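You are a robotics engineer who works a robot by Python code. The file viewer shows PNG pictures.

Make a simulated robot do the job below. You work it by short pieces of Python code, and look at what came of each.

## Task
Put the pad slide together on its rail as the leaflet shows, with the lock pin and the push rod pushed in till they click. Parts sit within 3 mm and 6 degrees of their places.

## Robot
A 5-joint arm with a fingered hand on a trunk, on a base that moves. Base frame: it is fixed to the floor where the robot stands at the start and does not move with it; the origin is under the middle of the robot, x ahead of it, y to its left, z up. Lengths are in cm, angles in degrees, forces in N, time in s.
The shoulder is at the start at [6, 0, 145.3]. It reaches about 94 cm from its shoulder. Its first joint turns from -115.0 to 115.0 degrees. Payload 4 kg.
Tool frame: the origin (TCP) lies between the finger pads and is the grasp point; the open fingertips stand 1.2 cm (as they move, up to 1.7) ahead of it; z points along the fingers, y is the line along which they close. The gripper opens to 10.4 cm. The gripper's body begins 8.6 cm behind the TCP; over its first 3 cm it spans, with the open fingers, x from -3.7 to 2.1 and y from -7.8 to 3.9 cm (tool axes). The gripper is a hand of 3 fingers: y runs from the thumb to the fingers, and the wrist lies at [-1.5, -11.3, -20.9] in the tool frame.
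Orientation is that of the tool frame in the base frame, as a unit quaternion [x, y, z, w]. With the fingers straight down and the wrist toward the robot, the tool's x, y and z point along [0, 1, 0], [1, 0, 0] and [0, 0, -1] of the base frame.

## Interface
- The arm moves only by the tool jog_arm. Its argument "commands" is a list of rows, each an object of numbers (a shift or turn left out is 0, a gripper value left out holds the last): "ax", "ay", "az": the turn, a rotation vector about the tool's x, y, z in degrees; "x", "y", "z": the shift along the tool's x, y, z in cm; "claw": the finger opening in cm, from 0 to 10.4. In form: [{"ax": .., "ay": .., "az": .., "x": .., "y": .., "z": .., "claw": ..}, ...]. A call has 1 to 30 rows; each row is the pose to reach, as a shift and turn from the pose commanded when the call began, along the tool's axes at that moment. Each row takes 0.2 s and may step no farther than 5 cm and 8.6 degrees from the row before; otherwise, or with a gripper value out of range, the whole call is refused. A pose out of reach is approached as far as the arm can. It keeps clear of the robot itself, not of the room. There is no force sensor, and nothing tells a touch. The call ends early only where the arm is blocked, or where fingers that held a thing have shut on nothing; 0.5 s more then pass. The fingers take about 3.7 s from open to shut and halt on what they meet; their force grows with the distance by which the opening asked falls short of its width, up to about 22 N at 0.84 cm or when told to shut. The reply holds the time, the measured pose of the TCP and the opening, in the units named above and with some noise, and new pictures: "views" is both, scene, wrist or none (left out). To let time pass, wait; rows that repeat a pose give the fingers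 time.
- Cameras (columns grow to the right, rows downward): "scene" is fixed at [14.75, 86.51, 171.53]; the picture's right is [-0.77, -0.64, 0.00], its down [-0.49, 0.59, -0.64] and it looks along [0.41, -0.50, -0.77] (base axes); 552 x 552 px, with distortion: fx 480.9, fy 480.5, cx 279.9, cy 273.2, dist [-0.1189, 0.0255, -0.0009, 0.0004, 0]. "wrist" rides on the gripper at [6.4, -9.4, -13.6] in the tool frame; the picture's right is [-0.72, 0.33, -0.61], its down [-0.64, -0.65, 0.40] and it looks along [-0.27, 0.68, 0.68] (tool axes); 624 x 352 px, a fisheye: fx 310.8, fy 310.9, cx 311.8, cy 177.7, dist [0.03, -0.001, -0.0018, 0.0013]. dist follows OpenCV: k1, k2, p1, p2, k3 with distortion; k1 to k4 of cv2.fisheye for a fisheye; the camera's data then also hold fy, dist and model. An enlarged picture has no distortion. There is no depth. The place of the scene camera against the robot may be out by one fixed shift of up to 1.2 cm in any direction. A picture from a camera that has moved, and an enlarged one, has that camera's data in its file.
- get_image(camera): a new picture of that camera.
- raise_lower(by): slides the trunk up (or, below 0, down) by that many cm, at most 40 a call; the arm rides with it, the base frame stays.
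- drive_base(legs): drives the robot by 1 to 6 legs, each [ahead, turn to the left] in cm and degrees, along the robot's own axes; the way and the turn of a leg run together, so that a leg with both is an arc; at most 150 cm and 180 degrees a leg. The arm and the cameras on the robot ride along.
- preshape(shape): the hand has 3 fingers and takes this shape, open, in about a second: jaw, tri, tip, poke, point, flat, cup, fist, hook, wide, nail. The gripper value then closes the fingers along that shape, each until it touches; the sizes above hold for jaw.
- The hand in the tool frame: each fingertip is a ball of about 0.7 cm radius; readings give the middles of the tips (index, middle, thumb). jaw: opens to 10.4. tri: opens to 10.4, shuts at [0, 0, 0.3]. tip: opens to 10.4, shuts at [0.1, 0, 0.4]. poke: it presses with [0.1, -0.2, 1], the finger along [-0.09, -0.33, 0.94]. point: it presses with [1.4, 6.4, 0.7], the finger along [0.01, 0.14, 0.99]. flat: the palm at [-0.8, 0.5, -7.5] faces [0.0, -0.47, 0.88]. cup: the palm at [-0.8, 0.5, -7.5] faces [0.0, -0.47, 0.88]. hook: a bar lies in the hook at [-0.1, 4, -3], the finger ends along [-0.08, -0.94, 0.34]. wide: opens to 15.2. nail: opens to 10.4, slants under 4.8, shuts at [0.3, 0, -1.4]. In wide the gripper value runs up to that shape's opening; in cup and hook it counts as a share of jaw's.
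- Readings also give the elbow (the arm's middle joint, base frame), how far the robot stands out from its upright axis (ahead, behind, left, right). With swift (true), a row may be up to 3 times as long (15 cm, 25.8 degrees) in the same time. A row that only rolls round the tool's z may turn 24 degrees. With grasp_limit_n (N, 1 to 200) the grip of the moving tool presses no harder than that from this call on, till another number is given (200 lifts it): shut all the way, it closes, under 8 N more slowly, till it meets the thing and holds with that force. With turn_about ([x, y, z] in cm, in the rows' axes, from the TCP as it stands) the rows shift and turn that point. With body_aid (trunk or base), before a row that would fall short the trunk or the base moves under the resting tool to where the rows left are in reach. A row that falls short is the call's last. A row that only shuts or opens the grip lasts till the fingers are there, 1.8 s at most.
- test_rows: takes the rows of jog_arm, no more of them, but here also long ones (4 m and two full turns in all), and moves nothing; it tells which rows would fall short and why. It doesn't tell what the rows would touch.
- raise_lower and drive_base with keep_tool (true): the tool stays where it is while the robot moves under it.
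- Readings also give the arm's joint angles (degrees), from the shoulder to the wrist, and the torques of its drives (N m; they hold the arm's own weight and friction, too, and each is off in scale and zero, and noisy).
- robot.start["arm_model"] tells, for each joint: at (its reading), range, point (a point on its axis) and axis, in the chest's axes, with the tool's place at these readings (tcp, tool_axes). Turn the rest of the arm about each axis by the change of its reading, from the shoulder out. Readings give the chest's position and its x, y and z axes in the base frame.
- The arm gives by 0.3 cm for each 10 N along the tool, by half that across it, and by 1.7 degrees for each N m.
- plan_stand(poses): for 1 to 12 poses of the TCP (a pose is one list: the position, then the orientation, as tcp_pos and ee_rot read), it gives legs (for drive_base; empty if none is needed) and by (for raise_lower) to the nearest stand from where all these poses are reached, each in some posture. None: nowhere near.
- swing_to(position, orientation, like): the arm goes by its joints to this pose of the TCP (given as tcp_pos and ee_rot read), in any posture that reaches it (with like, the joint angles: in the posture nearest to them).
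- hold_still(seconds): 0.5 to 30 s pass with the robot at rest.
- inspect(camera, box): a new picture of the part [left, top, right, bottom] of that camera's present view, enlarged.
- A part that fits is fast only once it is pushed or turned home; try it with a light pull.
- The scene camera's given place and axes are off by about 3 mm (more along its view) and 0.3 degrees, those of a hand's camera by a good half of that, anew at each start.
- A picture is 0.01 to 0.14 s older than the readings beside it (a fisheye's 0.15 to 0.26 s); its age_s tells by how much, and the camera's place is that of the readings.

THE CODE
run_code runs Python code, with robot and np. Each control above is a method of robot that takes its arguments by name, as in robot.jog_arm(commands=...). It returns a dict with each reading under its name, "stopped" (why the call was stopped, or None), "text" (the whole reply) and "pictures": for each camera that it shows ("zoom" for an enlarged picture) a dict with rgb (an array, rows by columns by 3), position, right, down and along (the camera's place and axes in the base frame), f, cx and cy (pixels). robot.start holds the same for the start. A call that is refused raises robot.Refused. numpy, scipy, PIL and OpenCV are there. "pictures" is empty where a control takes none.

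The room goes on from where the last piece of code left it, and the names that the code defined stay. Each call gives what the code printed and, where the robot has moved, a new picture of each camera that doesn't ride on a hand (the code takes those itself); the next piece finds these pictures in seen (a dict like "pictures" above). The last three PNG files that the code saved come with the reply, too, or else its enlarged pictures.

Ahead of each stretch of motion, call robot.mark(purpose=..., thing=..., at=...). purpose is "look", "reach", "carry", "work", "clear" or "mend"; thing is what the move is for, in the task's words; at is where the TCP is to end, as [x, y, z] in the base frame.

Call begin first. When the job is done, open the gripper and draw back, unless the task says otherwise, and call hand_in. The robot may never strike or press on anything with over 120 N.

Request:
begin()

```text
The code runs in /workdir/runs/start0.
time: 0.0
tcp_pos: [27.6, 16.98, 101.86]
ee_rot: [0.464, 0.886, 0.002, -0.003]
opening: 10.36
shape: jaw
fingertips: [[0.66, 5.79, 0.25], [-1.08, 5.92, 0.4], [-0.05, -5.95, 0.17]]
joint angles: [-34.9, 68.5, 0.0, 145.7, 0.0, -71.2, 0.4]
joint torques: [0.05, -13.86, -0.71, 3.32, 0.02, -0.74, 0.11]
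elbow: [33.21, 18.79, 154.08]
trunk travel left (down, up): [-96.6, 2.4]
robot x, y, heading: [0.1, 0.11, -0.3]
stands out: [41.4, 28.6, 32.6, 32.6]
chest position: [0.07, 0.1, 145.36]
chest axes: [[1.0, 0.0, 0.0], [0.0, 1.0, -0.0002], [0.0, 0.0002, 1.0]]
at 0 s; pictures: scene
```

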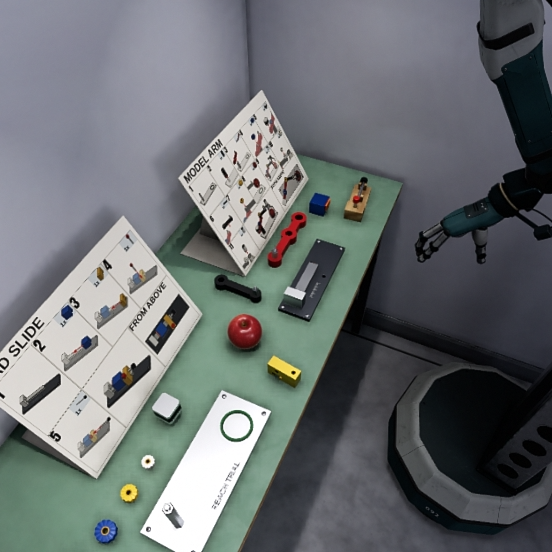

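```python
print({k:(v if k!='pictures' else list(v)) for k,v in robot.start.items()})
from PIL import Image
def zoom(box,name,cam='scene'):
    r=robot.inspect(camera=cam,box=box)
    p=r['pictures']['zoom']
    Image.fromarray(p['rgb']).save(name)
    print(name,{k:(v if k!='rgb' else v.shape) for k,v in p.items()})
    return p
z1=zoom([0,210,210,490],'z1.png')
z2=zoom([260,165,390,335],'z2.png')
r=robot.get_image(camera='wrist');Image.fromarray(r['pictures']['wrist']['rgb']).save('w.png')
print({k:(v if k!='rgb' else v.shape) for k,v in r['pictures']['wrist'].items()})
```

```text
{'stopped': None, 'text': 'time: 0.0\ntcp_pos: [27.6, 16.98, 101.86]\nee_rot: [0.464, 0.886, 0.002, -0.003]\nopening: 10.36\nshape: jaw\nfingertips: [[0.66, 5.79, 0.25], [-1.08, 5.92, 0.4], [-0.05, -5.95, 0.17]]\njoint angles: [-34.9, 68.5, 0.0, 145.7, 0.0, -71.2, 0.4]\njoint torques: [0.05, -13.86, -0.71, 3.32, 0.02, -0.74, 0.11]\nelbow: [33.21, 18.79, 154.08]\ntrunk travel left (down, up): [-96.6, 2.4]\nrobot x, y, heading: [0.1, 0.11, -0.3]\nstands out: [41.4, 28.6, 32.6, 32.6]\nchest position: [0.07, 0.1, 145.36]\nchest axes: [[1.0, 0.0, 0.0], [0.0, 1.0, -0.0002], [0.0, 0.0002, 1.0]]', 'time': 0.0, 'tcp_pos': [27.6, 16.98, 101.86], 'ee_rot': [0.464, 0.886, 0.002, -0.003], 'opening': 10.36, 'shape': 'jaw', 'fingertips': [[0.66, 5.79, 0.25], [-1.08, 5.92, 0.4], [-0.05, -5.95, 0.17]], 'joint angles': [-34.9, 68.5, 0.0, 145.7, 0.0, -71.2, 0.4], 'joint torques': [0.05, -13.86, -0.71, 3.32, 0.02, -0.74, 0.11], 'elbow': [33.21, 18.79, 154.08], 'trunk travel left (down, up)': [-96.6, 2.4], 'robot x, y, heading': [0.1, 0.11, -0.3], 'stands out': [41.4, 28.6, 32.6, 32.6], 'chest position': [0.07, 0.1, 145.36], 'chest axes': [[1.0, 0.0, 0.0], [0.0, 1.0, -0.0002], [0.0, 0.0002, 1.0]], 'pictures': ['scene',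 'wrist'], 'arm_model': {'at': [-34.91, 68.47, 0.0, 145.72, 0.0, -71.18, 0.44], 'range': [[-112.0, 112.0], [-18.0, 155.0], [0.0, 0.0], [2.0, 147.0], [0.0, 0.0], [-115.0, 115.0], [-172.0, 172.0]], 'point': [[6.0, -0.02, -9.99], [6.0, -0.02, 0.01], [13.76, 5.4, 3.74], [33.01, 18.83, 8.99], [30.32, 16.95, -2.5], [19.2, 9.2, -22.45], [22.66, 11.61, -28.04]], 'axis': [[0.0, 0.0002, -1.0], [-0.5723, 0.8201, 0.0001], [0.0, 0.0, 0.0], [-0.5723, 0.8201, 0.0001], [0.0, 0.0, 0.0], [-0.5723, 0.8201, 0.0001], [0.4935, 0.3445, -0.7986]], 'slides': [False, False, False, False, False, False, False], 'tcp': [27.64, 16.96, -43.36], 'tool_axes': [[-0.5672, 0.8236, 0.0048], [0.8236, 0.5672, 0.0], [-0.0027, 0.0039, -1.0]]}}
z1.png {'position': array([ 14.75,  86.51, 171.53]), 'right': array([-0.7709, -0.6369,  0.    ]), 'down': array([-0.4878,  0.5904, -0.643 ]), 'along': array([ 0.4095, -0.4957, -0.7659]), 'f': 889.9, 'cx': 564.9, 'cy': 121.8, 'age_s': 0.045, 'rgb': (552, 552, 3)}
z2.png {'position': array([ 14.75,  86.51, 171.53]), 'right': array([-0.7709, -0.6369,  0.    ]), 'down': array([-0.4878,  0.5904, -0.643 ]), 'along': array([ 0.4095, -0.4957, -0.7659]), 'f': 1544.0, 'cx': 129.3, 'cy': 351.6, 'age_s': 0.045, 'rgb': (552, 552, 3)}
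{'position': array([ 16.22,  16.97, 115.48]), 'right': array([ 0.6788, -0.4085,  0.6103]), 'down': array([-0.1752, -0.8971, -0.4057]), 'along': array([ 0.7132,  0.1684, -0.6804]), 'f': 310.8, 'cx': 311.8, 'cy': 177.7, 'fy': 310.9, 'dist': array([ 0.03  , -0.001 , -0.0018,  0.0013]), 'model': 'fisheye', 'age_s': 0.228, 'rgb': (352, 624, 3)}
at 0 s; pictures: z1.png, z2.png, w.png
```

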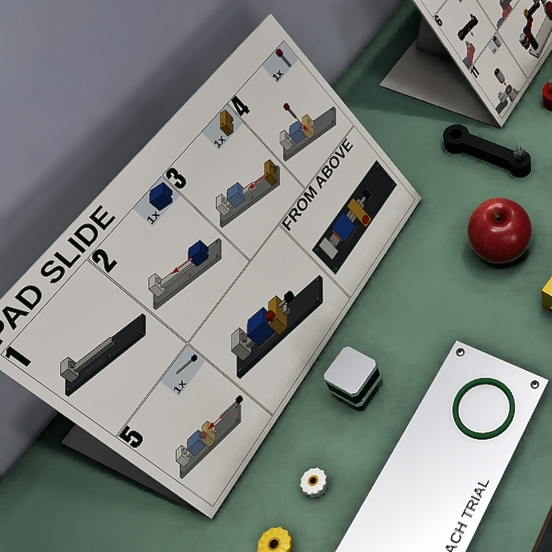

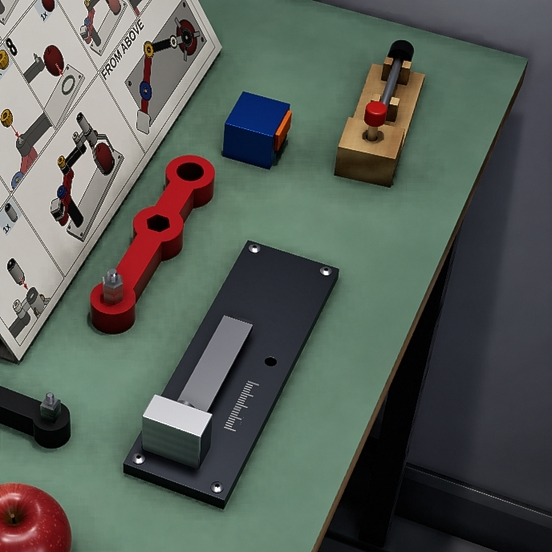

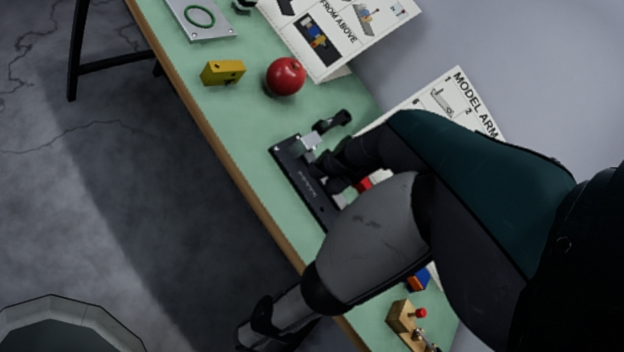

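```python
za=zoom([10,285,110,385+35-0],'z1.png')
zb=zoom([80,225,175,335],'z2.png')
zc=zoom([40,370,135,465],'z3.png')
```

```text
z1.png {'position': array([ 14.75,  86.51, 171.53]), 'right': array([-0.7709, -0.6369,  0.    ]), 'down': array([-0.4878,  0.5904, -0.643 ]), 'along': array([ 0.4095, -0.4957, -0.7659]), 'f': 1860.0, 'cx': 1159.0, 'cy': -46.8, 'age_s': 0.045, 'rgb': (552, 552, 3)}
z2.png {'position': array([ 14.75,  86.51, 171.53]), 'right': array([-0.7709, -0.6369,  0.    ]), 'down': array([-0.4878,  0.5904, -0.643 ]), 'along': array([ 0.4095, -0.4957, -0.7659]), 'f': 2356.8, 'cx': 1036.0, 'cy': 241.3, 'age_s': 0.045, 'rgb': (552, 552, 3)}
z3.png {'position': array([ 14.75,  86.51, 171.53]), 'right': array([-0.7709, -0.6369,  0.    ]), 'down': array([-0.4878,  0.5904, -0.643 ]), 'along': array([ 0.4095, -0.4957, -0.7659]), 'f': 2523.9, 'cx': 1325.2, 'cy': -513.2, 'age_s': 0.045, 'rgb': (552, 552, 3)}
at 0 s; pictures: z1.png, z2.png, z3.png
```

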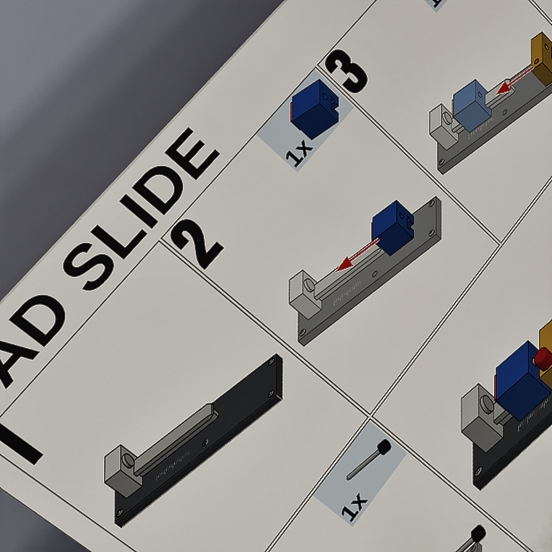

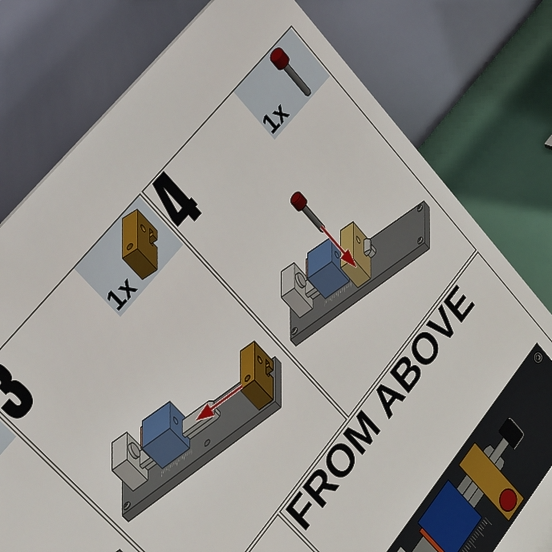

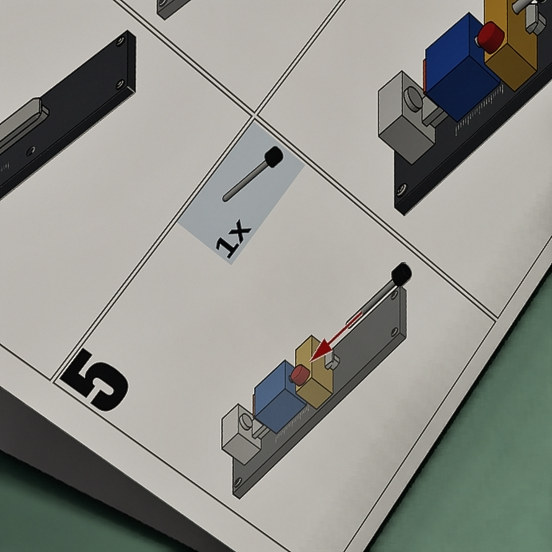

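```python
zd=zoom([90,340,165,415],'z1.png')
ze=zoom([130,285,205,360],'z2.png')
zf=zoom([250,335,320,405],'z3.png')
```

```text
z1.png {'position': array([ 14.75,  86.51, 171.53]), 'right': array([-0.7709, -0.6369,  0.    ]), 'down': array([-0.4878,  0.5904, -0.643 ]), 'along': array([ 0.4095, -0.4957, -0.7659]), 'f': 3326.8, 'cx': 1354.4, 'cy': -464.0, 'age_s': 0.045, 'rgb': (552, 552, 3)}
z2.png {'position': array([ 14.75,  86.51, 171.53]), 'right': array([-0.7709, -0.6369,  0.    ]), 'down': array([-0.4878,  0.5904, -0.643 ]), 'along': array([ 0.4095, -0.4957, -0.7659]), 'f': 3437.6, 'cx': 1089.3, 'cy': -82.3, 'age_s': 0.045, 'rgb': (552, 552, 3)}
z3.png {'position': array([ 14.75,  86.51, 171.53]), 'right': array([-0.7709, -0.6369,  0.    ]), 'down': array([-0.4878,  0.5904, -0.643 ]), 'along': array([ 0.4095, -0.4957, -0.7659]), 'f': 3719.8, 'cx': 236.1, 'cy': -479.3, 'age_s': 0.045, 'rgb': (552, 552, 3)}
at 0 s; pictures: z1.png, z2.png, z3.png
```

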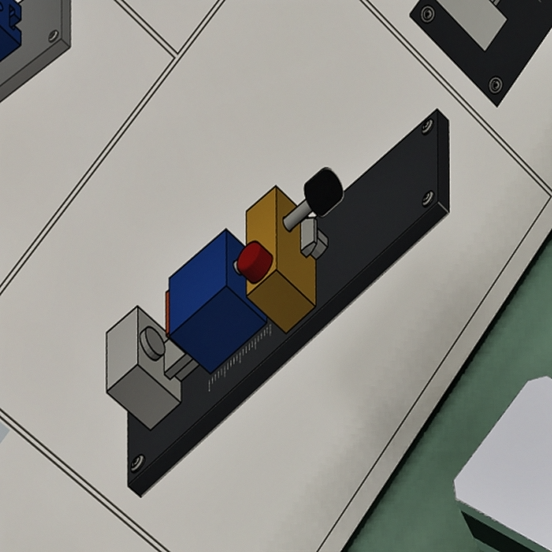

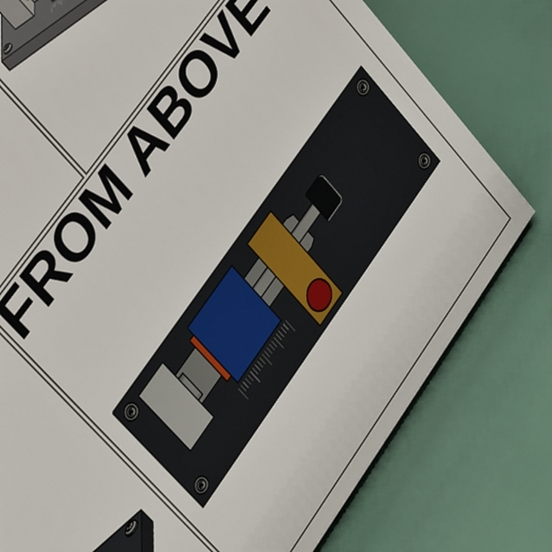

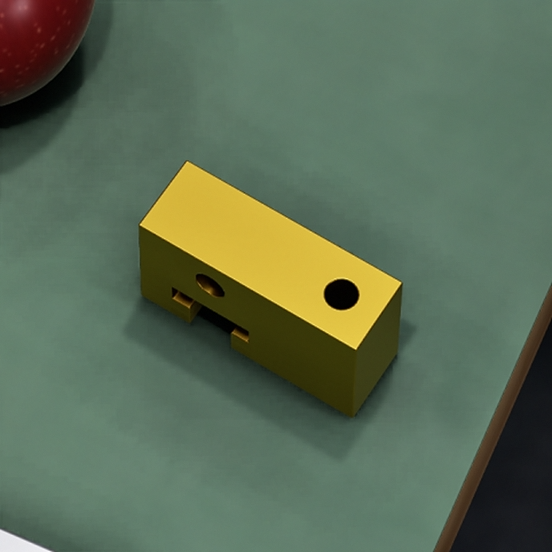

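```python
zg=zoom([298,182,342,226],'z1.png')
zh=zoom([330,170,386,226],'z2.png')
zi=zoom([268,232,360,324],'z3.png')
```

```text
z1.png {'position': array([ 14.75,  86.51, 171.53]), 'right': array([-0.7709, -0.6369,  0.    ]), 'down': array([-0.4878,  0.5904, -0.643 ]), 'along': array([ 0.4095, -0.4957, -0.7659]), 'f': 5969.5, 'cx': -224.3, 'cy': 1139.1, 'age_s': 0.045, 'rgb': (552, 552, 3)}
z2.png {'position': array([ 14.75,  86.51, 171.53]), 'right': array([-0.7709, -0.6369,  0.    ]), 'down': array([-0.4878,  0.5904, -0.643 ]), 'along': array([ 0.4095, -0.4957, -0.7659]), 'f': 4651.2, 'cx': -485.6, 'cy': 1009.5, 'age_s': 0.045, 'rgb': (552, 552, 3)}
z3.png {'position': array([ 14.75,  86.51, 171.53]), 'right': array([-0.7709, -0.6369,  0.    ]), 'down': array([-0.4878,  0.5904, -0.643 ]), 'along': array([ 0.4095, -0.4957, -0.7659]), 'f': 2870.2, 'cx': 71.1, 'cy': 246.8, 'age_s': 0.045, 'rgb': (552, 552, 3)}
at 0 s; pictures: z1.png, z2.png, z3.png
```

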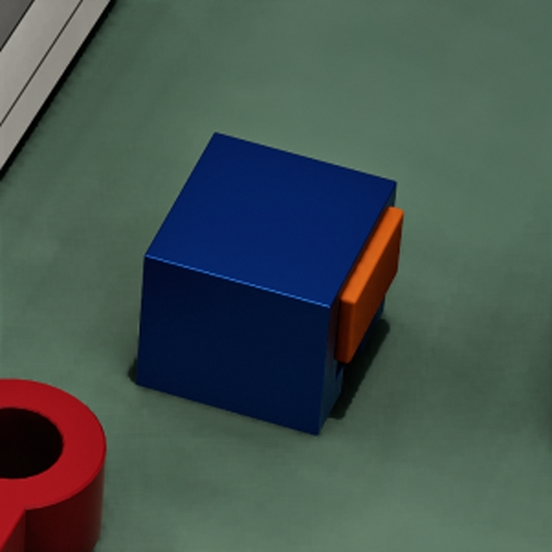

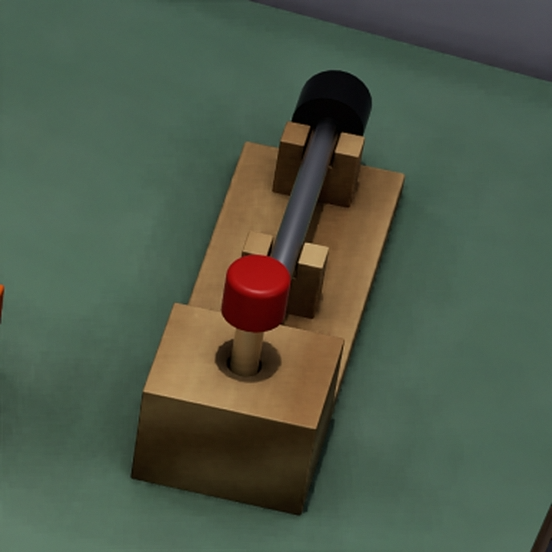

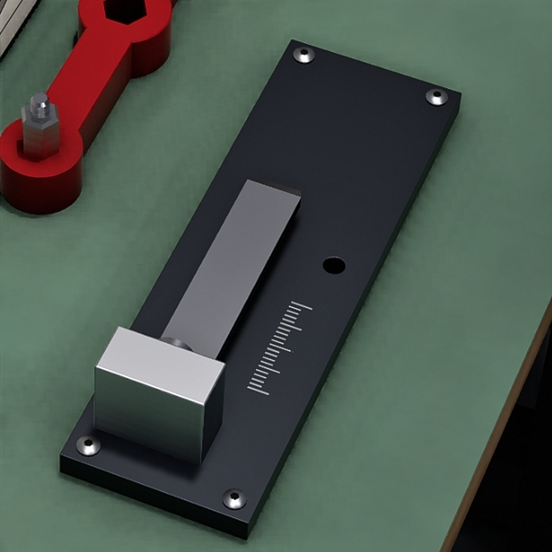

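```python
wa=zoom([190,40,260,110],'z1.png','wrist')
wb=zoom([255,120,365,230],'z2.png','wrist')
wc=zoom([370,260,460,350],'z3.png','wrist')
```

```text
z1.png {'position': array([ 16.22,  16.97, 115.48]), 'right': array([ 0.6788, -0.4085,  0.6103]), 'down': array([-0.1752, -0.8971, -0.4057]), 'along': array([ 0.7132,  0.1684, -0.6804]), 'f': 2282.2, 'cx': 1007.7, 'cy': 1132.6, 'age_s': 0.228, 'rgb': (624, 624, 3)}
z2.png {'position': array([ 16.22,  16.97, 115.48]), 'right': array([ 0.6788, -0.4085,  0.6103]), 'down': array([-0.1752, -0.8971, -0.4057]), 'along': array([ 0.7132,  0.1684, -0.6804]), 'f': 1726.5, 'cx': 322.2, 'cy': 327.2, 'age_s': 0.228, 'rgb': (624, 624, 3)}
z3.png {'position': array([ 16.22,  16.97, 115.48]), 'right': array([ 0.6788, -0.4085,  0.6103]), 'down': array([-0.1752, -0.8971, -0.4057]), 'along': array([ 0.7132,  0.1684, -0.6804]), 'f': 1592.6, 'cx': -297.9, 'cy': -435.6, 'age_s': 0.228, 'rgb': (624, 624, 3)}
at 0 s; pictures: z1.png, z2.png, z3.png
```

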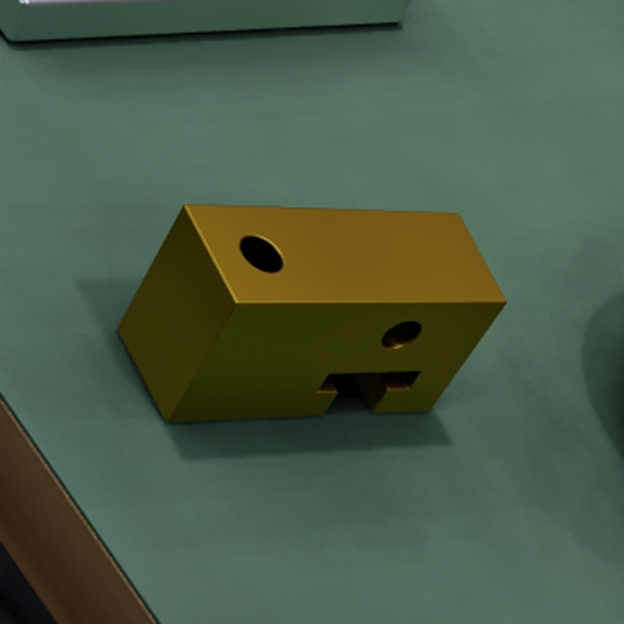

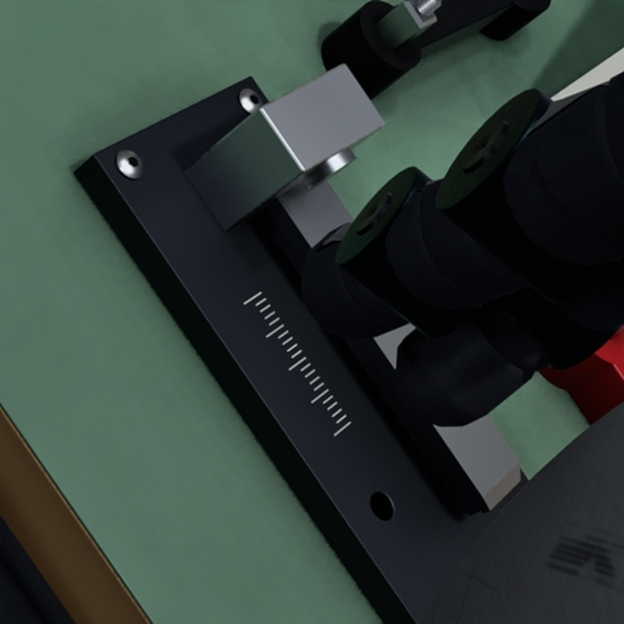

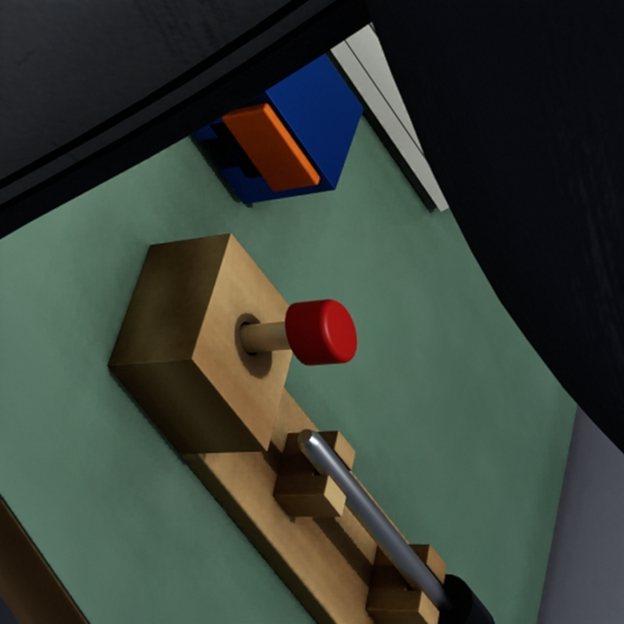

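```python
import cv2
from scipy.spatial.transform import Rotation as Rot
from scipy.optimize import least_squares
np.set_printoptions(precision=3,suppress=True,linewidth=170)
def camR(p):
    R=np.array([p['right'],p['down'],p['along']],float).T
    u,s,vt=np.linalg.svd(R);return u@vt
def ray(p,u,v):
    if 'dist' in p and p['dist'] is not None:
        K=np.array([[p['f'],0,p['cx']],[0,p.get('fy',p['f']),p['cy']],[0,0,1.]])
        pt=np.array([[[u,v]]],float)
        if p.get('model')=='fisheye': x,y=cv2.fisheye.undistortPoints(pt,K,np.array(p['dist'],float))[0,0]
        else: x,y=cv2.undistortPoints(pt,K,np.array(p['dist'],float))[0,0]
    else: x,y=(u-p['cx'])/p['f'],(v-p['cy'])/p['f']
    d=camR(p)@np.array([x,y,1.]);return np.array(p['position'],float),d/np.linalg.norm(d)
def proj(p,P):
    P=np.atleast_2d(np.array(P,float));c=(P-np.array(p['position']))@camR(p)
    if 'dist' in p and p['dist'] is not None:
        K=np.array([[p['f'],0,p['cx']],[0,p.get('fy',p['f']),p['cy']],[0,0,1.]])
        if p.get('model')=='fisheye': return cv2.fisheye.projectPoints(c[None],np.zeros(3),np.zeros(3),K,np.array(p['dist'],float))[0].reshape(-1,2)
        return cv2.projectPoints(c,np.zeros(3),np.zeros(3),K,np.array(p['dist'],float))[0].reshape(-1,2)
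    return c[:,:2]/c[:,2:]*p['f']+[p['cx'],p['cy']]
def onz(p,u,v,z):
    o,d=ray(p,u,v);return o+d*(z-o[2])/d[2]
def tri(*obs):
    A=np.zeros((3,3));b=np.zeros(3);rs=[ray(*o) for o in obs]
    for o,d in rs:
        M=np.eye(3)-np.outer(d,d);A+=M;b+=M@o
    X=np.linalg.solve(A,b)
    return X,[ (np.eye(3)-np.outer(d,d))@(X-o) for o,d in rs]
pairs={'Y top a':((zf,356,349),(wa,185,205)),'Y top b':((zf,402,283),(wa,236,302)),'Y top c':((zf,187,161),(wa,506,302)),'Y top d':((zf,139.5,224),(wa,457,213)),'Y bot a':((zf,353,416),(wa,118,330)),'Y hole':((zf,341.5,294),(wa,261.5,253.5)),
'plate hole':((zi,334,265),(wb,382.5,506)),'plate c':((zi,249,523),(wb,94,154)),'plate d':((zi,60,455),(wb,251,77)),'anv1':((zi,204,403),(wb,261,109)),'anv2':((zi,224,363),(wb,302,172)),'anv3':((zi,119,326),(wb,384,123)),'anv4':((zi,96,365),(wb,345,64)),
'sc1':((zi,268.5,394),(wb,244,304)),'sc2':((zi,312,308),(wb,335,435)),
'wood a':((zh,315,428),(wc,194,359)),'wood a2':((zh,315,428),(wc,231,234)),'wood b':((zh,344,340),(wc,194,359)),'wood c':((zh,145,392),(wc,231,234)),'wood d':((zh,344,340),(wc,267,452)),'wood e':((zh,301,513),(wc,109,365)),'blue':((zg,396,182),(wc,335,188)),'blue2':((zg,216,132),(wc,363,107))}
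for k,v in pairs.items():
    X,e=tri(*v);print(k,X,e[0])
```

```text
Y top a [41.716 48.537 81.383] [-0.361  0.115 -0.158]
Y top b [41.976 46.212 81.361] [-0.364  0.121 -0.166]
Y top c [48.936 47.006 81.248] [-0.323  0.137 -0.184]
Y top d [48.64  49.353 81.294] [-0.338  0.137 -0.185]
Y bot a [41.702 48.509 77.462] [-0.375  0.111 -0.154]
Y hole [43.034 47.514 81.373] [-0.354  0.121 -0.165]
plate hole [55.148 20.066 78.029] [-0.27   0.198 -0.259]
plate c [49.752 32.982 78.394] [-0.333  0.168 -0.223]
plate d [57.68  35.074 78.215] [-0.277  0.169 -0.222]
anv1 [52.991 31.966 82.373] [-0.311  0.191 -0.253]
anv2 [53.653 29.841 82.217] [-0.308  0.2   -0.264]
anv3 [58.023 31.025 82.266] [-0.259  0.186 -0.243]
anv4 [57.432 33.17  82.352] [-0.276  0.188 -0.246]
sc1 [53.046 27.395 78.256] [-0.306  0.186 -0.246]
sc2 [54.397 22.632 78.175] [-0.288  0.198 -0.26 ]
wood a [59.936 -4.36  79.436] [-0.095  0.165 -0.21 ]
wood a2 [57.539  0.48  84.589] [-0.026  0.048 -0.06 ]
wood b [59.555 -4.651 81.105] [-0.558  0.867 -1.177]
wood c [64.524 -2.392 79.55 ] [-0.091  0.164 -0.208]
wood d [61.505 -8.334 79.226] [-0.068  0.145 -0.184]
wood e [59.844 -4.3   76.063] [-0.136  0.198 -0.254]
blue [70.822 -3.764 80.069] [-0.065  0.145 -0.184]
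blue2 [75.023 -2.442 80.152] [-0.064  0.146 -0.185]
at 0 s; pictures: none, as the robot has not moved
```

```python
zj=zoom([405,195,500,290],'z1.png')
zk=zoom([330,280,552,552],'z2.png')
r=robot.get_image(camera='scene');S0=r['pictures']['scene'];Image.fromarray(S0['rgb']).resize((1104,1104),Image.LANCZOS).save('z3.png')
print(r['text'])
st=robot.start
R0=Rot.from_quat(st['ee_rot']).as_matrix()
tips=np.array(st['tcp_pos'])+np.array(st['fingertips'])@R0.T
print(tips,proj(zj,tips))
```

```text
z1.png {'position': array([ 14.75,  86.51, 171.53]), 'right': array([-0.771, -0.637,  0.   ]), 'down': array([-0.488,  0.59 , -0.643]), 'along': array([ 0.409, -0.496, -0.766]), 'f': 2651.4, 'cx': -695.5, 'cy': 449.6, 'age_s': 0.045, 'rgb': (552, 552, 3)}
z2.png {'position': array([ 14.75,  86.51, 171.53]), 'right': array([-0.771, -0.637,  0.   ]), 'down': array([-0.488,  0.59 , -0.643]), 'along': array([ 0.409, -0.496, -0.766]), 'f': 897.1, 'cx': -17.7, 'cy': -12.9, 'age_s': 0.045, 'rgb': (552, 552, 3)}
taken
[[ 31.982  20.822 101.619]
 [ 33.08   19.466 101.457]
 [ 22.737  13.551 101.685]] [[117.095 385.886]
 [106.858 352.153]
 [454.604 390.716]]
at 0 s; pictures: z1.png, z2.png, z3.png
```

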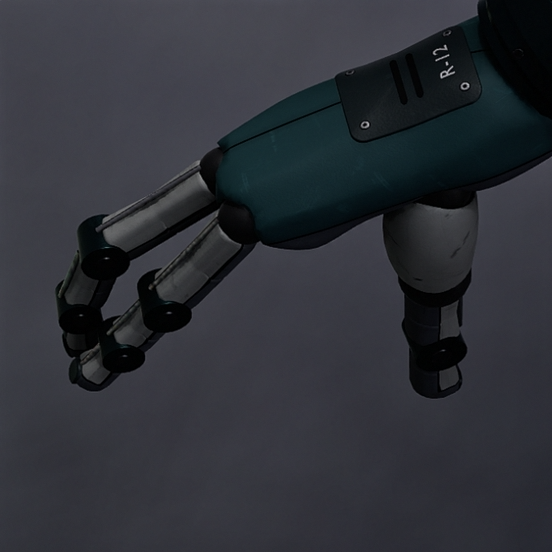

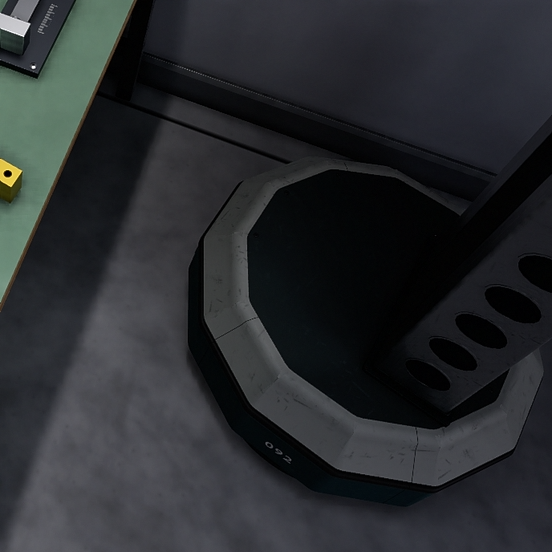

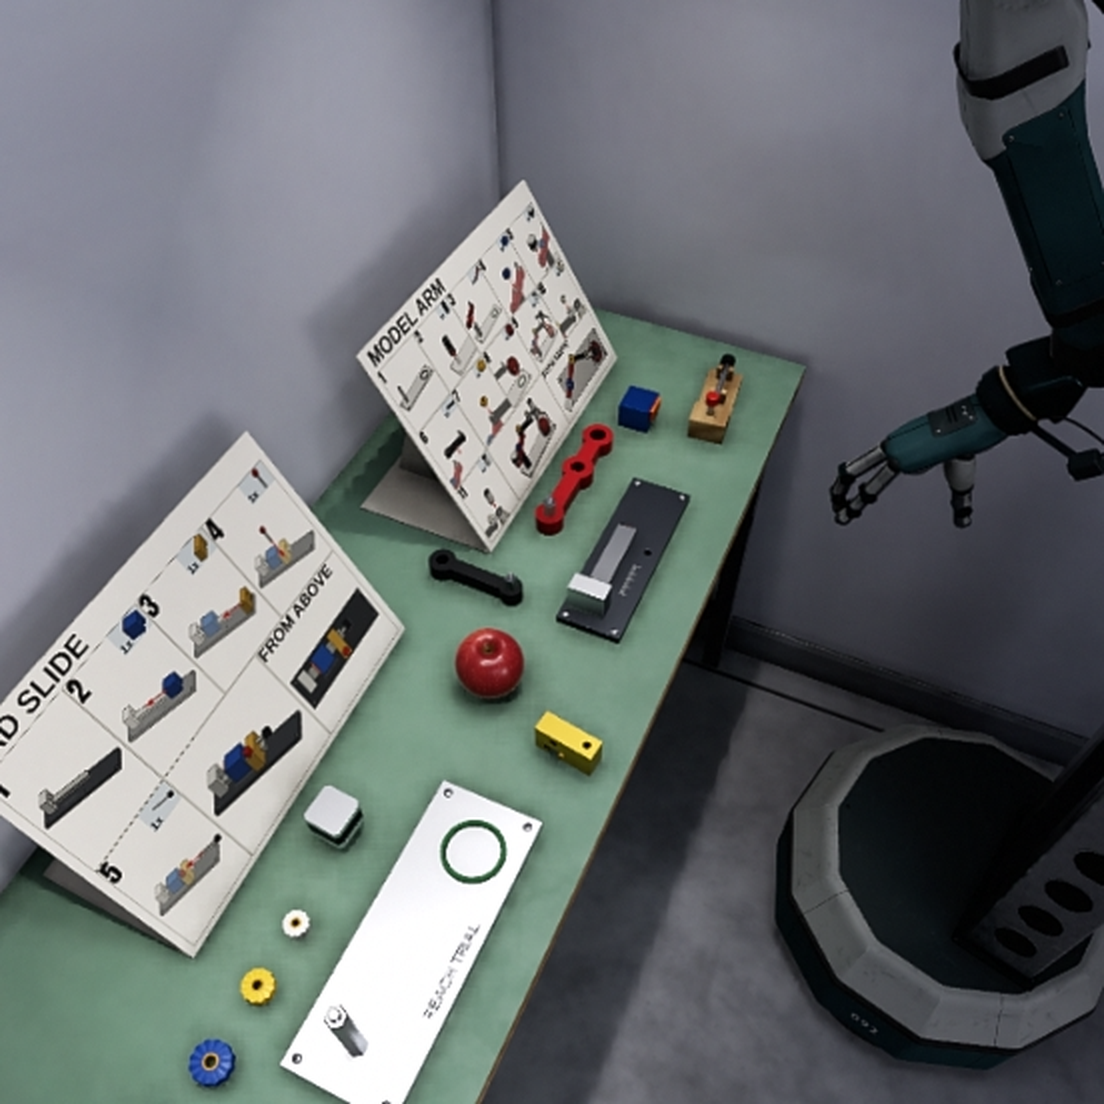

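```python
def adj(p,dt,dr):
    q=dict(p);R=Rot.from_rotvec(np.radians(dr)).as_matrix()@camR(p)
    q['position']=np.array(p['position'])+dt;q['right'],q['down'],q['along']=R.T;return q
good=[k for k in pairs if k not in('wood a2','wood b')]
def res(x,out=False):
    r=[];P={}
    for k in good:
        (a,u,v),(b,u2,v2)=pairs[k]
        X,e=tri((adj(a,x[:3],x[3:6]),u,v),(adj(b,x[6:9],x[9:12]),u2,v2));P[k]=X;r+=list(e[0]/0.03)
    zt,zp=x[12:14]
    for k in('Y bot a','wood e'): r.append((P[k][2]-zt)/0.06)
    for k in('plate hole','plate c','plate d','sc1','sc2'): r.append((P[k][2]-zp)/0.06)
    r+=list(((proj(adj(zj,x[:3],x[3:6]),tips)-[[91,369],[80,337],[435,376]])/5).ravel())
    r+=list(x[:3]/0.8)+list(x[3:6]/0.3)+list(x[6:9]/0.2)+list(x[9:12]/0.3)
    return P if out else np.array(r)
s=least_squares(res,np.r_[np.zeros(12),77,78]);print(s.x,s.cost);print(np.sqrt(np.diag(np.linalg.inv(s.jac.T@s.jac))))
for k,v in res(s.x,True).items():print(k,v)
SC=s.x[:6].copy();ZT,ZP=s.x[12:14]
def sc(p):return adj(p,SC[:3],SC[3:6])
for n,(u,v,z) in {'tab corner':(806,365,ZT),'tab edge':(478,1100,ZT),'tab end':(605,311,ZT),'tab back':(320,497,ZT),'leaf1 r':(617,357,ZT),'leaf1 l':(490,552,ZT),'leaf2 r':(405,628,ZT),'leaf2 l':(194,957,ZT),'wall a':(730,648,0),'wall b':(960,724,0),'leg':(712,668,0),'apple':(489,663,ZT+3.7),'red1':(597,436,ZT+1.5),'red2':(549,515,ZT+2)}.items():
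    print(n,onz(sc(S0),u/2-.25,v/2-.25,z))
for u,v in[(292,40),(461,93),(249,523),(60,455),(334,265)]:print('plate',onz(sc(zi),u,v,ZP))
for u,v in[(216,132),(396,182),(331,306),(146,256)]:print('blue',onz(sc(zg),u,v,ZT+4))
for u,v in[(137,384),(319,435)]:print('blue b',onz(sc(zg),u,v,ZT))
```

```text
[-0.383 -0.239 -0.696 -0.089  0.069 -0.337  0.017 -0.066  0.088  0.085 -0.263  0.267 78.052 79.196] 6.030180783265143
[0.374 0.483 0.543 0.18  0.223 0.207 0.136 0.181 0.169 0.157 0.193 0.21  0.367 0.356]
Y top a [41.046 48.332 81.927]
Y top b [41.294 46.027 81.916]
Y top c [48.11  46.788 81.897]
Y top d [47.832 49.113 81.929]
Y bot a [41.037 48.308 78.061]
Y hole [42.335 47.313 81.939]
plate hole [53.881 20.332 79.165]
plate c [48.812 32.949 79.222]
plate d [56.553 35.013 79.132]
anv1 [51.946 31.943 83.182]
anv2 [52.565 29.858 83.067]
anv3 [56.832 31.028 83.15 ]
anv4 [56.284 33.132 83.201]
sc1 [51.952 27.471 79.217]
sc2 [53.195 22.824 79.243]
wood a [57.915 -2.946 81.287]
wood c [62.442 -1.13  81.297]
wood d [59.321 -6.66  81.213]
wood e [57.838 -2.882 78.043]
blue [68.54  -2.454 81.803]
blue2 [72.667 -1.217 81.836]
tab corner [ 57.487 -25.887  78.052]
tab edge [29.14  79.277 78.052]
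tab end [ 89.221 -17.024  78.052]
tab back [93.681 39.276 78.052]
leaf1 r [80.717 -8.913 78.052]
leaf1 l [69.827 32.002 78.052]
leaf2 r [69.799 47.083 78.052]
leaf2 l [58.204 87.615 78.052]
wall a [ 58.852 -26.232   0.   ]
wall b [ 11.27  -40.275   0.   ]
leg [ 59.041 -19.541   0.   ]
apple [57.076 46.092 81.752]
red1 [71.438  8.1   79.552]
red2 [66.924 23.877 80.052]
plate [62.92  11.003 79.196]
plate [55.296  8.918 79.196]
plate [48.81  32.943 79.196]
plate [56.502 35.065 79.196]
plate [53.861 20.361 79.196]
blue [72.532 -1.016 82.052]
blue [68.387 -2.205 82.052]
blue [67.102  2.069 82.052]
blue [71.239  3.339 82.052]
blue b [71.35   3.202 78.052]
blue b [67.165  1.944 78.052]
at 0 s; pictures: none, as the robot has not moved
```

```python
def gam(p,name,g=0.6,s=1):
    im=Image.fromarray((255*(p['rgb']/255.)**g).astype(np.uint8))
    if s!=1: im=im.resize((int(im.width*s),int(im.height*s)),Image.BICUBIC)
    im.save(name)
def zm(box,cam='scene'):
    return robot.inspect(camera=cam,box=[float(b) for b in box])['pictures']['zoom']
zl=zm([296,250,336,290]);gam(zl,'z1.png',0.55,2)
wd=zm([310,180,360,230],'wrist');gam(wd,'z2.png',0.5,1.5)
# rectify leaflet top view
src=np.float32([[112.5,411],[361,66],[440,161],[203,507.5]]);k=40
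dst=np.float32([[0,0],[25,0],[25,8],[0,8]])*k+50
H=cv2.getPerspectiveTransform(src,dst)
Image.fromarray(cv2.warpPerspective((255*(ze['rgb']/255.)**.7).astype(np.uint8),H,(1100,420),flags=cv2.INTER_CUBIC)).save('z3.png')
```

```text
at 0 s; pictures: z1.png, z2.png, z3.png
```

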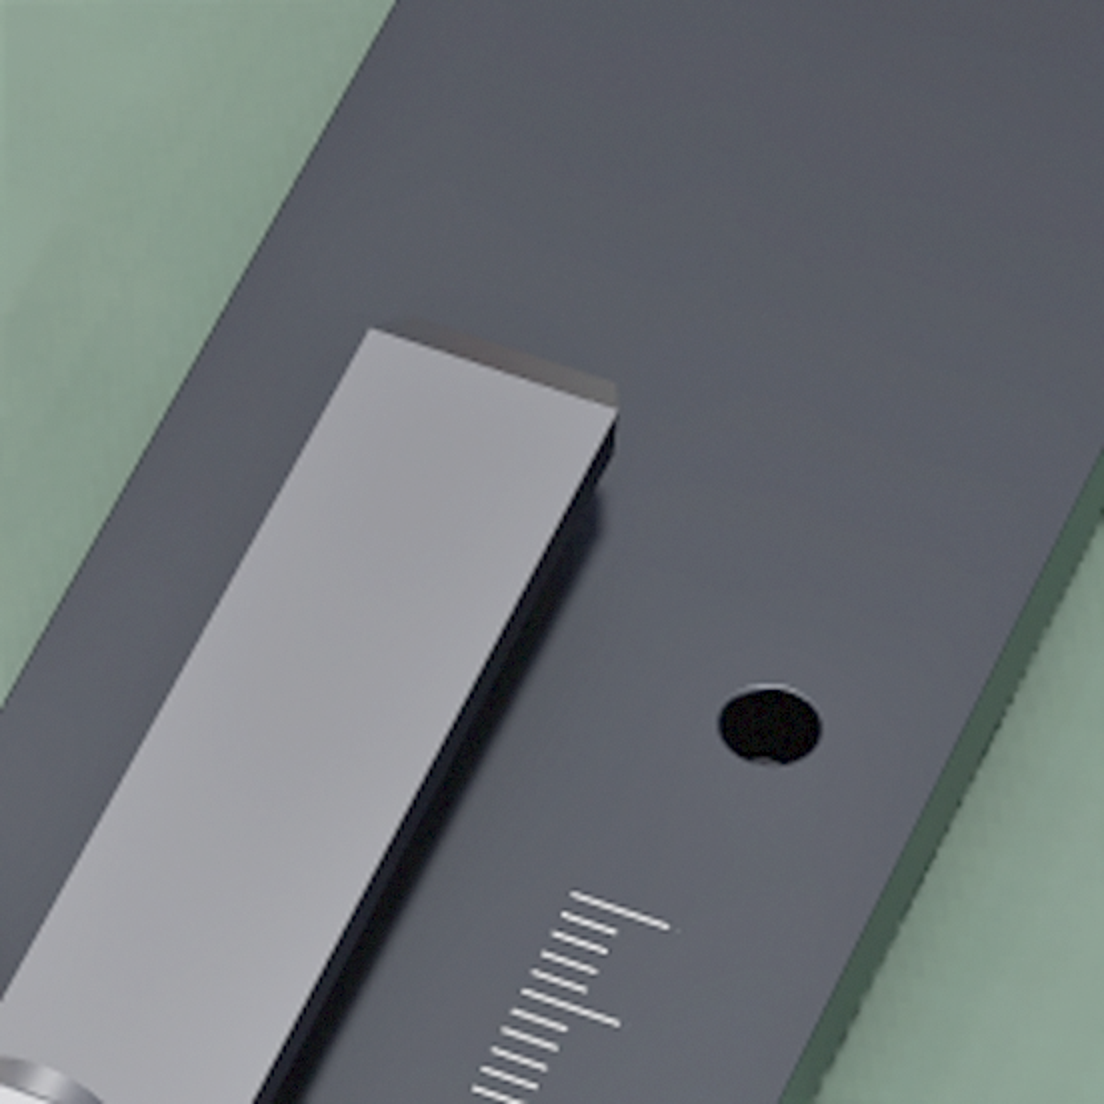

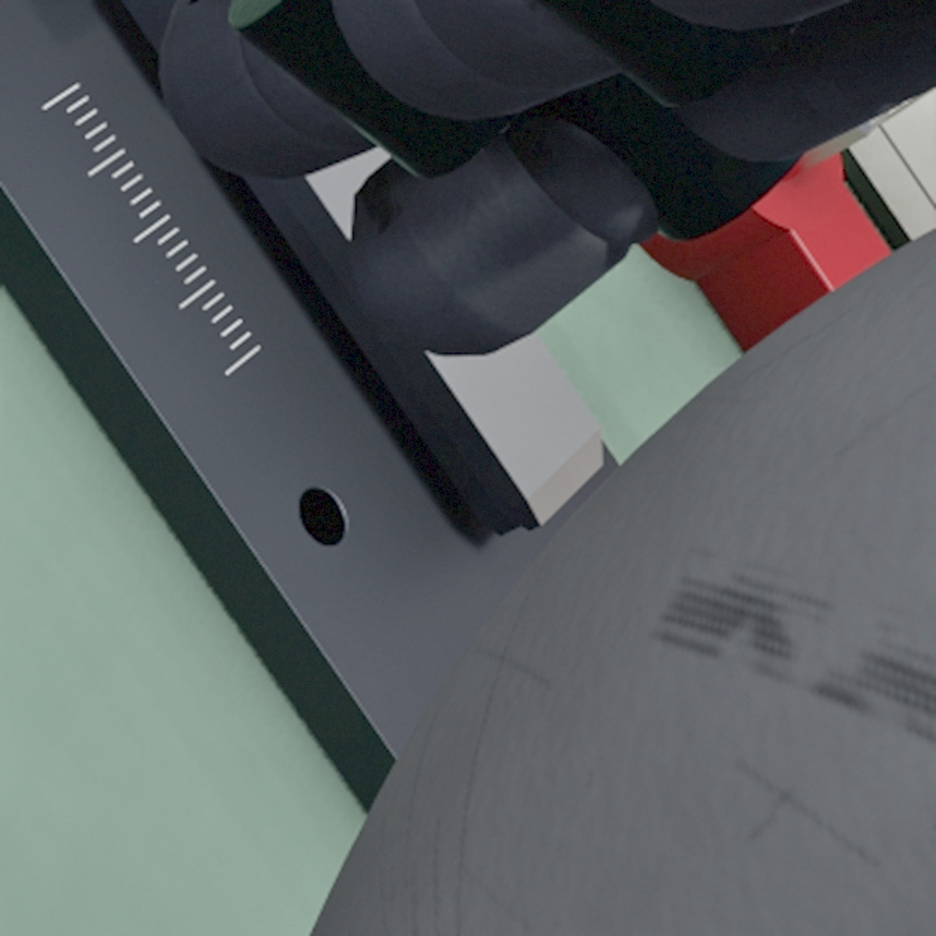

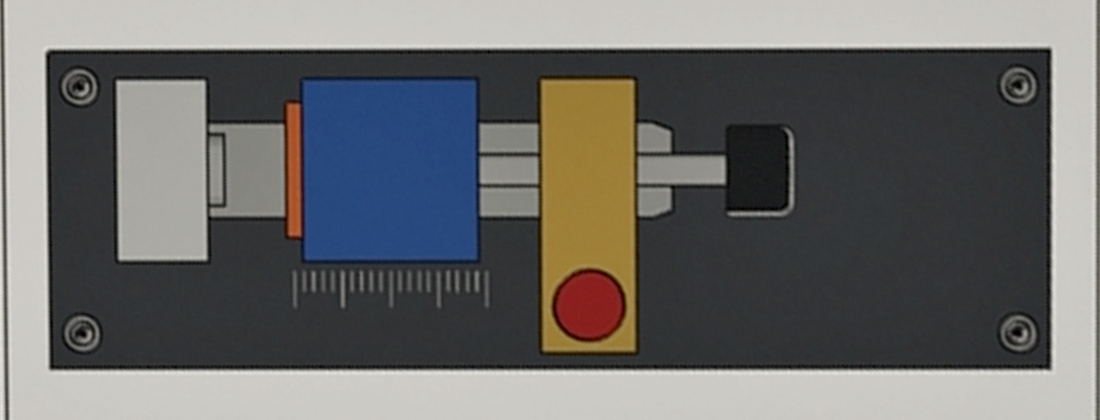

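```python
we=zm([30,0,200,150],'wrist');gam(we,'z1.png',0.5,1.3)
zn=zm([320,230,420,360]);gam(zn,'z2.png',0.45,1.4)
from PIL import ImageDraw
def overlay(p,name,lines=(),pts=(),g=0.6,s=1.5):
    im=Image.fromarray((255*(p['rgb']/255.)**g).astype(np.uint8));im=im.resize((int(im.width*s),int(im.height*s)),Image.BICUBIC);d=ImageDraw.Draw(im)
    for L in lines:
        q=(proj(p,L)+.5)*s-.5;d.line([tuple(a) for a in q],fill=(0,255,0),width=1)
    for P in pts:
        a=(proj(p,P)[0]+.5)*s-.5;d.ellipse([a[0]-2,a[1]-2,a[0]+2,a[1]+2],outline=(255,0,255))
    im.save(name)
t=np.linspace(0,2*np.pi,60)
L=[np.c_[28.6*np.cos(t),32.6*np.sin(t),0*t+z] for z in(3,20)]+[np.array([[0,0,20],[0,0,100]]),np.array([[6,0,110],[6,0,145]])]
overlay(sc(zk),'z3.png',L,g=0.45)
```

```text
at 0 s; pictures: z1.png, z2.png, z3.png
```

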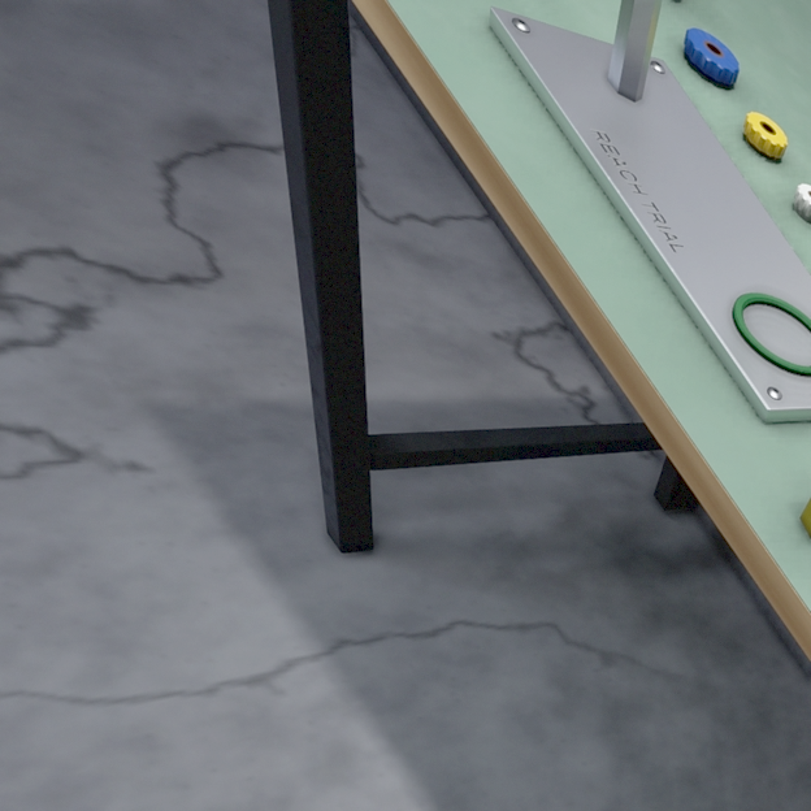

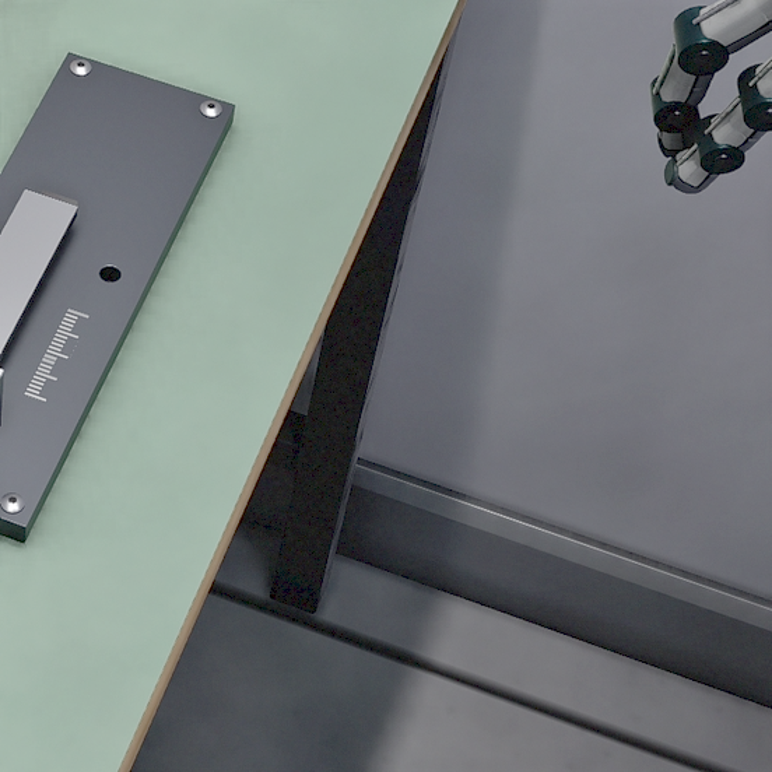

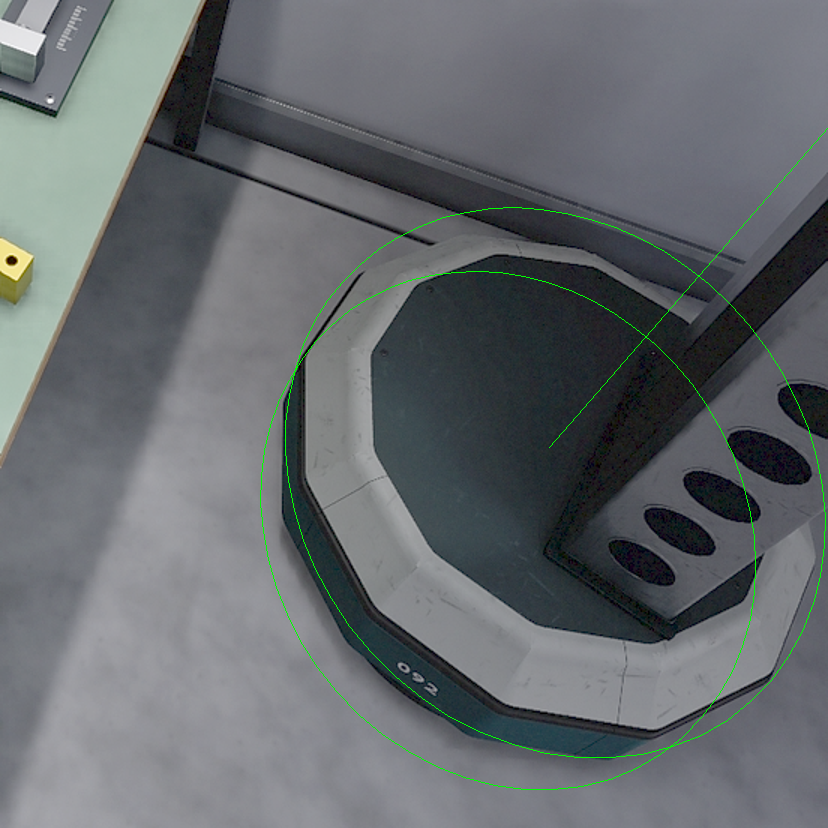

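```python
TH=15.2
RT=Rot.from_euler('z',TH,degrees=True).as_matrix()
def T(P):return np.array(P,float)@RT      # base -> table
def B(P):return np.array(P,float)@RT.T    # table -> base
print('left legs',T(onz(we,357/1.3,550/1.3,0)),T(onz(we,680/1.3,510/1.3,0)))
print('right leg',T(onz(sc(zn),315/1.4,612/1.4,0)),T(onz(sc(zn),271/1.4,598/1.4,0)),'skirt',T(onz(sc(zn),338/1.4,552/1.4,0)),T(onz(sc(zn),770/1.4,708/1.4,0)))
for z in(20,24):print('col',onz(sc(zk),546/1.5,552/1.5,z),onz(sc(zk),668/1.5,637/1.5,z))
for u,v in[(292,40),(461,93),(249,523),(60,455),(334,265)]:print('plate',T(onz(sc(zi),u,v,ZP)))
for z in (1.4,1.5,1.6):print('rail',[T(onz(sc(zl),u/2-.25,v/2-.25,ZP+z)) for u,v in[(371,328),(617,409),(0,1000),(254,1103)]])
for u,v in[(216,132),(396,182),(331,306),(146,256)]:print('blue',T(onz(sc(zg),u,v,ZT+3.85)))
am=robot.start['arm_model'];JI=[0,1,3,5,6]
Q0=np.array(am['at'])[JI];PT=np.array(am['point'])[JI];AX=np.array(am['axis'])[JI];AX/=np.linalg.norm(AX,axis=1)[:,None];RNG=np.array(am['range'])[JI]
Rt0=np.array(am['tool_axes']).T;u_,_,vt_=np.linalg.svd(Rt0);Rt0=u_@vt_
def fk(q,base=(0,0,0),h=145.36,full=False):
    R=Rot.from_euler('z',base[2],degrees=True).as_matrix();t=np.array([base[0],base[1],h],float);pts=[]
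    for i in range(5):
        pts.append(R@PT[i]+t)
        Ri=Rot.from_rotvec(AX[i]*np.radians(q[i]-Q0[i])).as_matrix()
        t=t+R@(PT[i]-Ri@PT[i]);R=R@Ri
    p=R@np.array(am['tcp'])+t
    return (p,R@Rt0,np.array(pts)) if full else (p,R@Rt0)
AT=Rt0.T@AX[4];WT=Rt0.T@(PT[3]-np.array(am['tcp']));print('roll axis',AT,'wrist',WT,Rt0.T@(PT[4]-np.array(am['tcp'])))
def ik(p,R,base,h,q0):
    def f(q):
        a,b=fk(q,base,h);return np.r_[a-p,np.degrees(Rot.from_matrix(b@R.T).as_rotvec())*.3]
    s=least_squares(f,np.clip(q0,RNG[:,0]+.01,RNG[:,1]-.01),bounds=(RNG[:,0],RNG[:,1]));return s.x,s.fun
print(np.linalg.norm(PT[2]-PT[1]),np.linalg.norm(PT[3]-PT[2]))
for q in ([0,90,2,0,0],[0,90,30,0,0],[0,90,90,0,0]):print(q,fk(q,full=True)[2],fk(q)[0])
```

```text
left legs [52.884 91.233  0.   ] [97.248 90.207  0.   ]
right leg [ 50.83  -34.897   0.   ] [ 54.085 -34.742   0.   ] skirt [ 50.903 -40.511   0.   ] [ 19.372 -40.3     0.   ]
col [-4.511 11.157 20.   ] [-17.912  11.189  20.   ]
col [-4.011 13.149 24.   ] [-17.056  13.18   24.   ]
plate [63.604 -5.879 79.196]
plate [55.7   -5.893 79.196]
plate [55.739 18.993 79.196]
plate [63.719 19.024 79.196]
plate [57.315  5.526 79.196]
rail [array([61.964,  3.754, 80.596]), array([59.572,  3.752, 80.596]), array([62.02 , 12.324, 80.596]), array([59.572, 12.475, 80.596])]
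rail [array([61.936,  3.838, 80.696]), array([59.546,  3.836, 80.696]), array([61.991, 12.398, 80.696]), array([59.547, 12.549, 80.696])]
rail [array([61.908,  3.922, 80.796]), array([59.521,  3.92 , 80.796]), array([61.963, 12.473, 80.796]), array([59.521, 12.624, 80.796])]
blue [ 69.784 -20.166  81.902]
blue [ 65.466 -20.226  81.902]
blue [ 65.345 -15.757  81.902]
blue [ 69.678 -15.617  81.902]
roll axis [0.    0.602 0.799] wrist [ -1.504 -11.353 -20.917] [ -1.508  -7.136 -15.327]
34.13946396767237 35.66407996850612
[0, 90, 2, 0, 0] [[  6.     -0.02  135.37 ]
 [  6.001  -0.02  145.37 ]
 [ 39.935  -0.019 141.632]
 [ 75.512  -0.017 144.129]
 [ 82.51   -0.021 143.888]] [ 98.912   1.488 139.79 ]
[0, 90, 30, 0, 0] [[  6.     -0.02  135.37 ]
 [  6.001  -0.02  145.37 ]
 [ 39.935  -0.019 141.632]
 [ 72.52   -0.014 127.134]
 [ 78.586  -0.018 123.637]] [ 91.144   1.492 112.317]
[0, 90, 90, 0, 0] [[  6.     -0.02  135.37 ]
 [  6.001  -0.02  145.37 ]
 [ 39.935  -0.019 141.632]
 [ 43.672  -0.011 106.164]
 [ 43.676  -0.014  99.162]] [40.152  1.497 82.627]
at 0 s; pictures: none, as the robot has not moved
```

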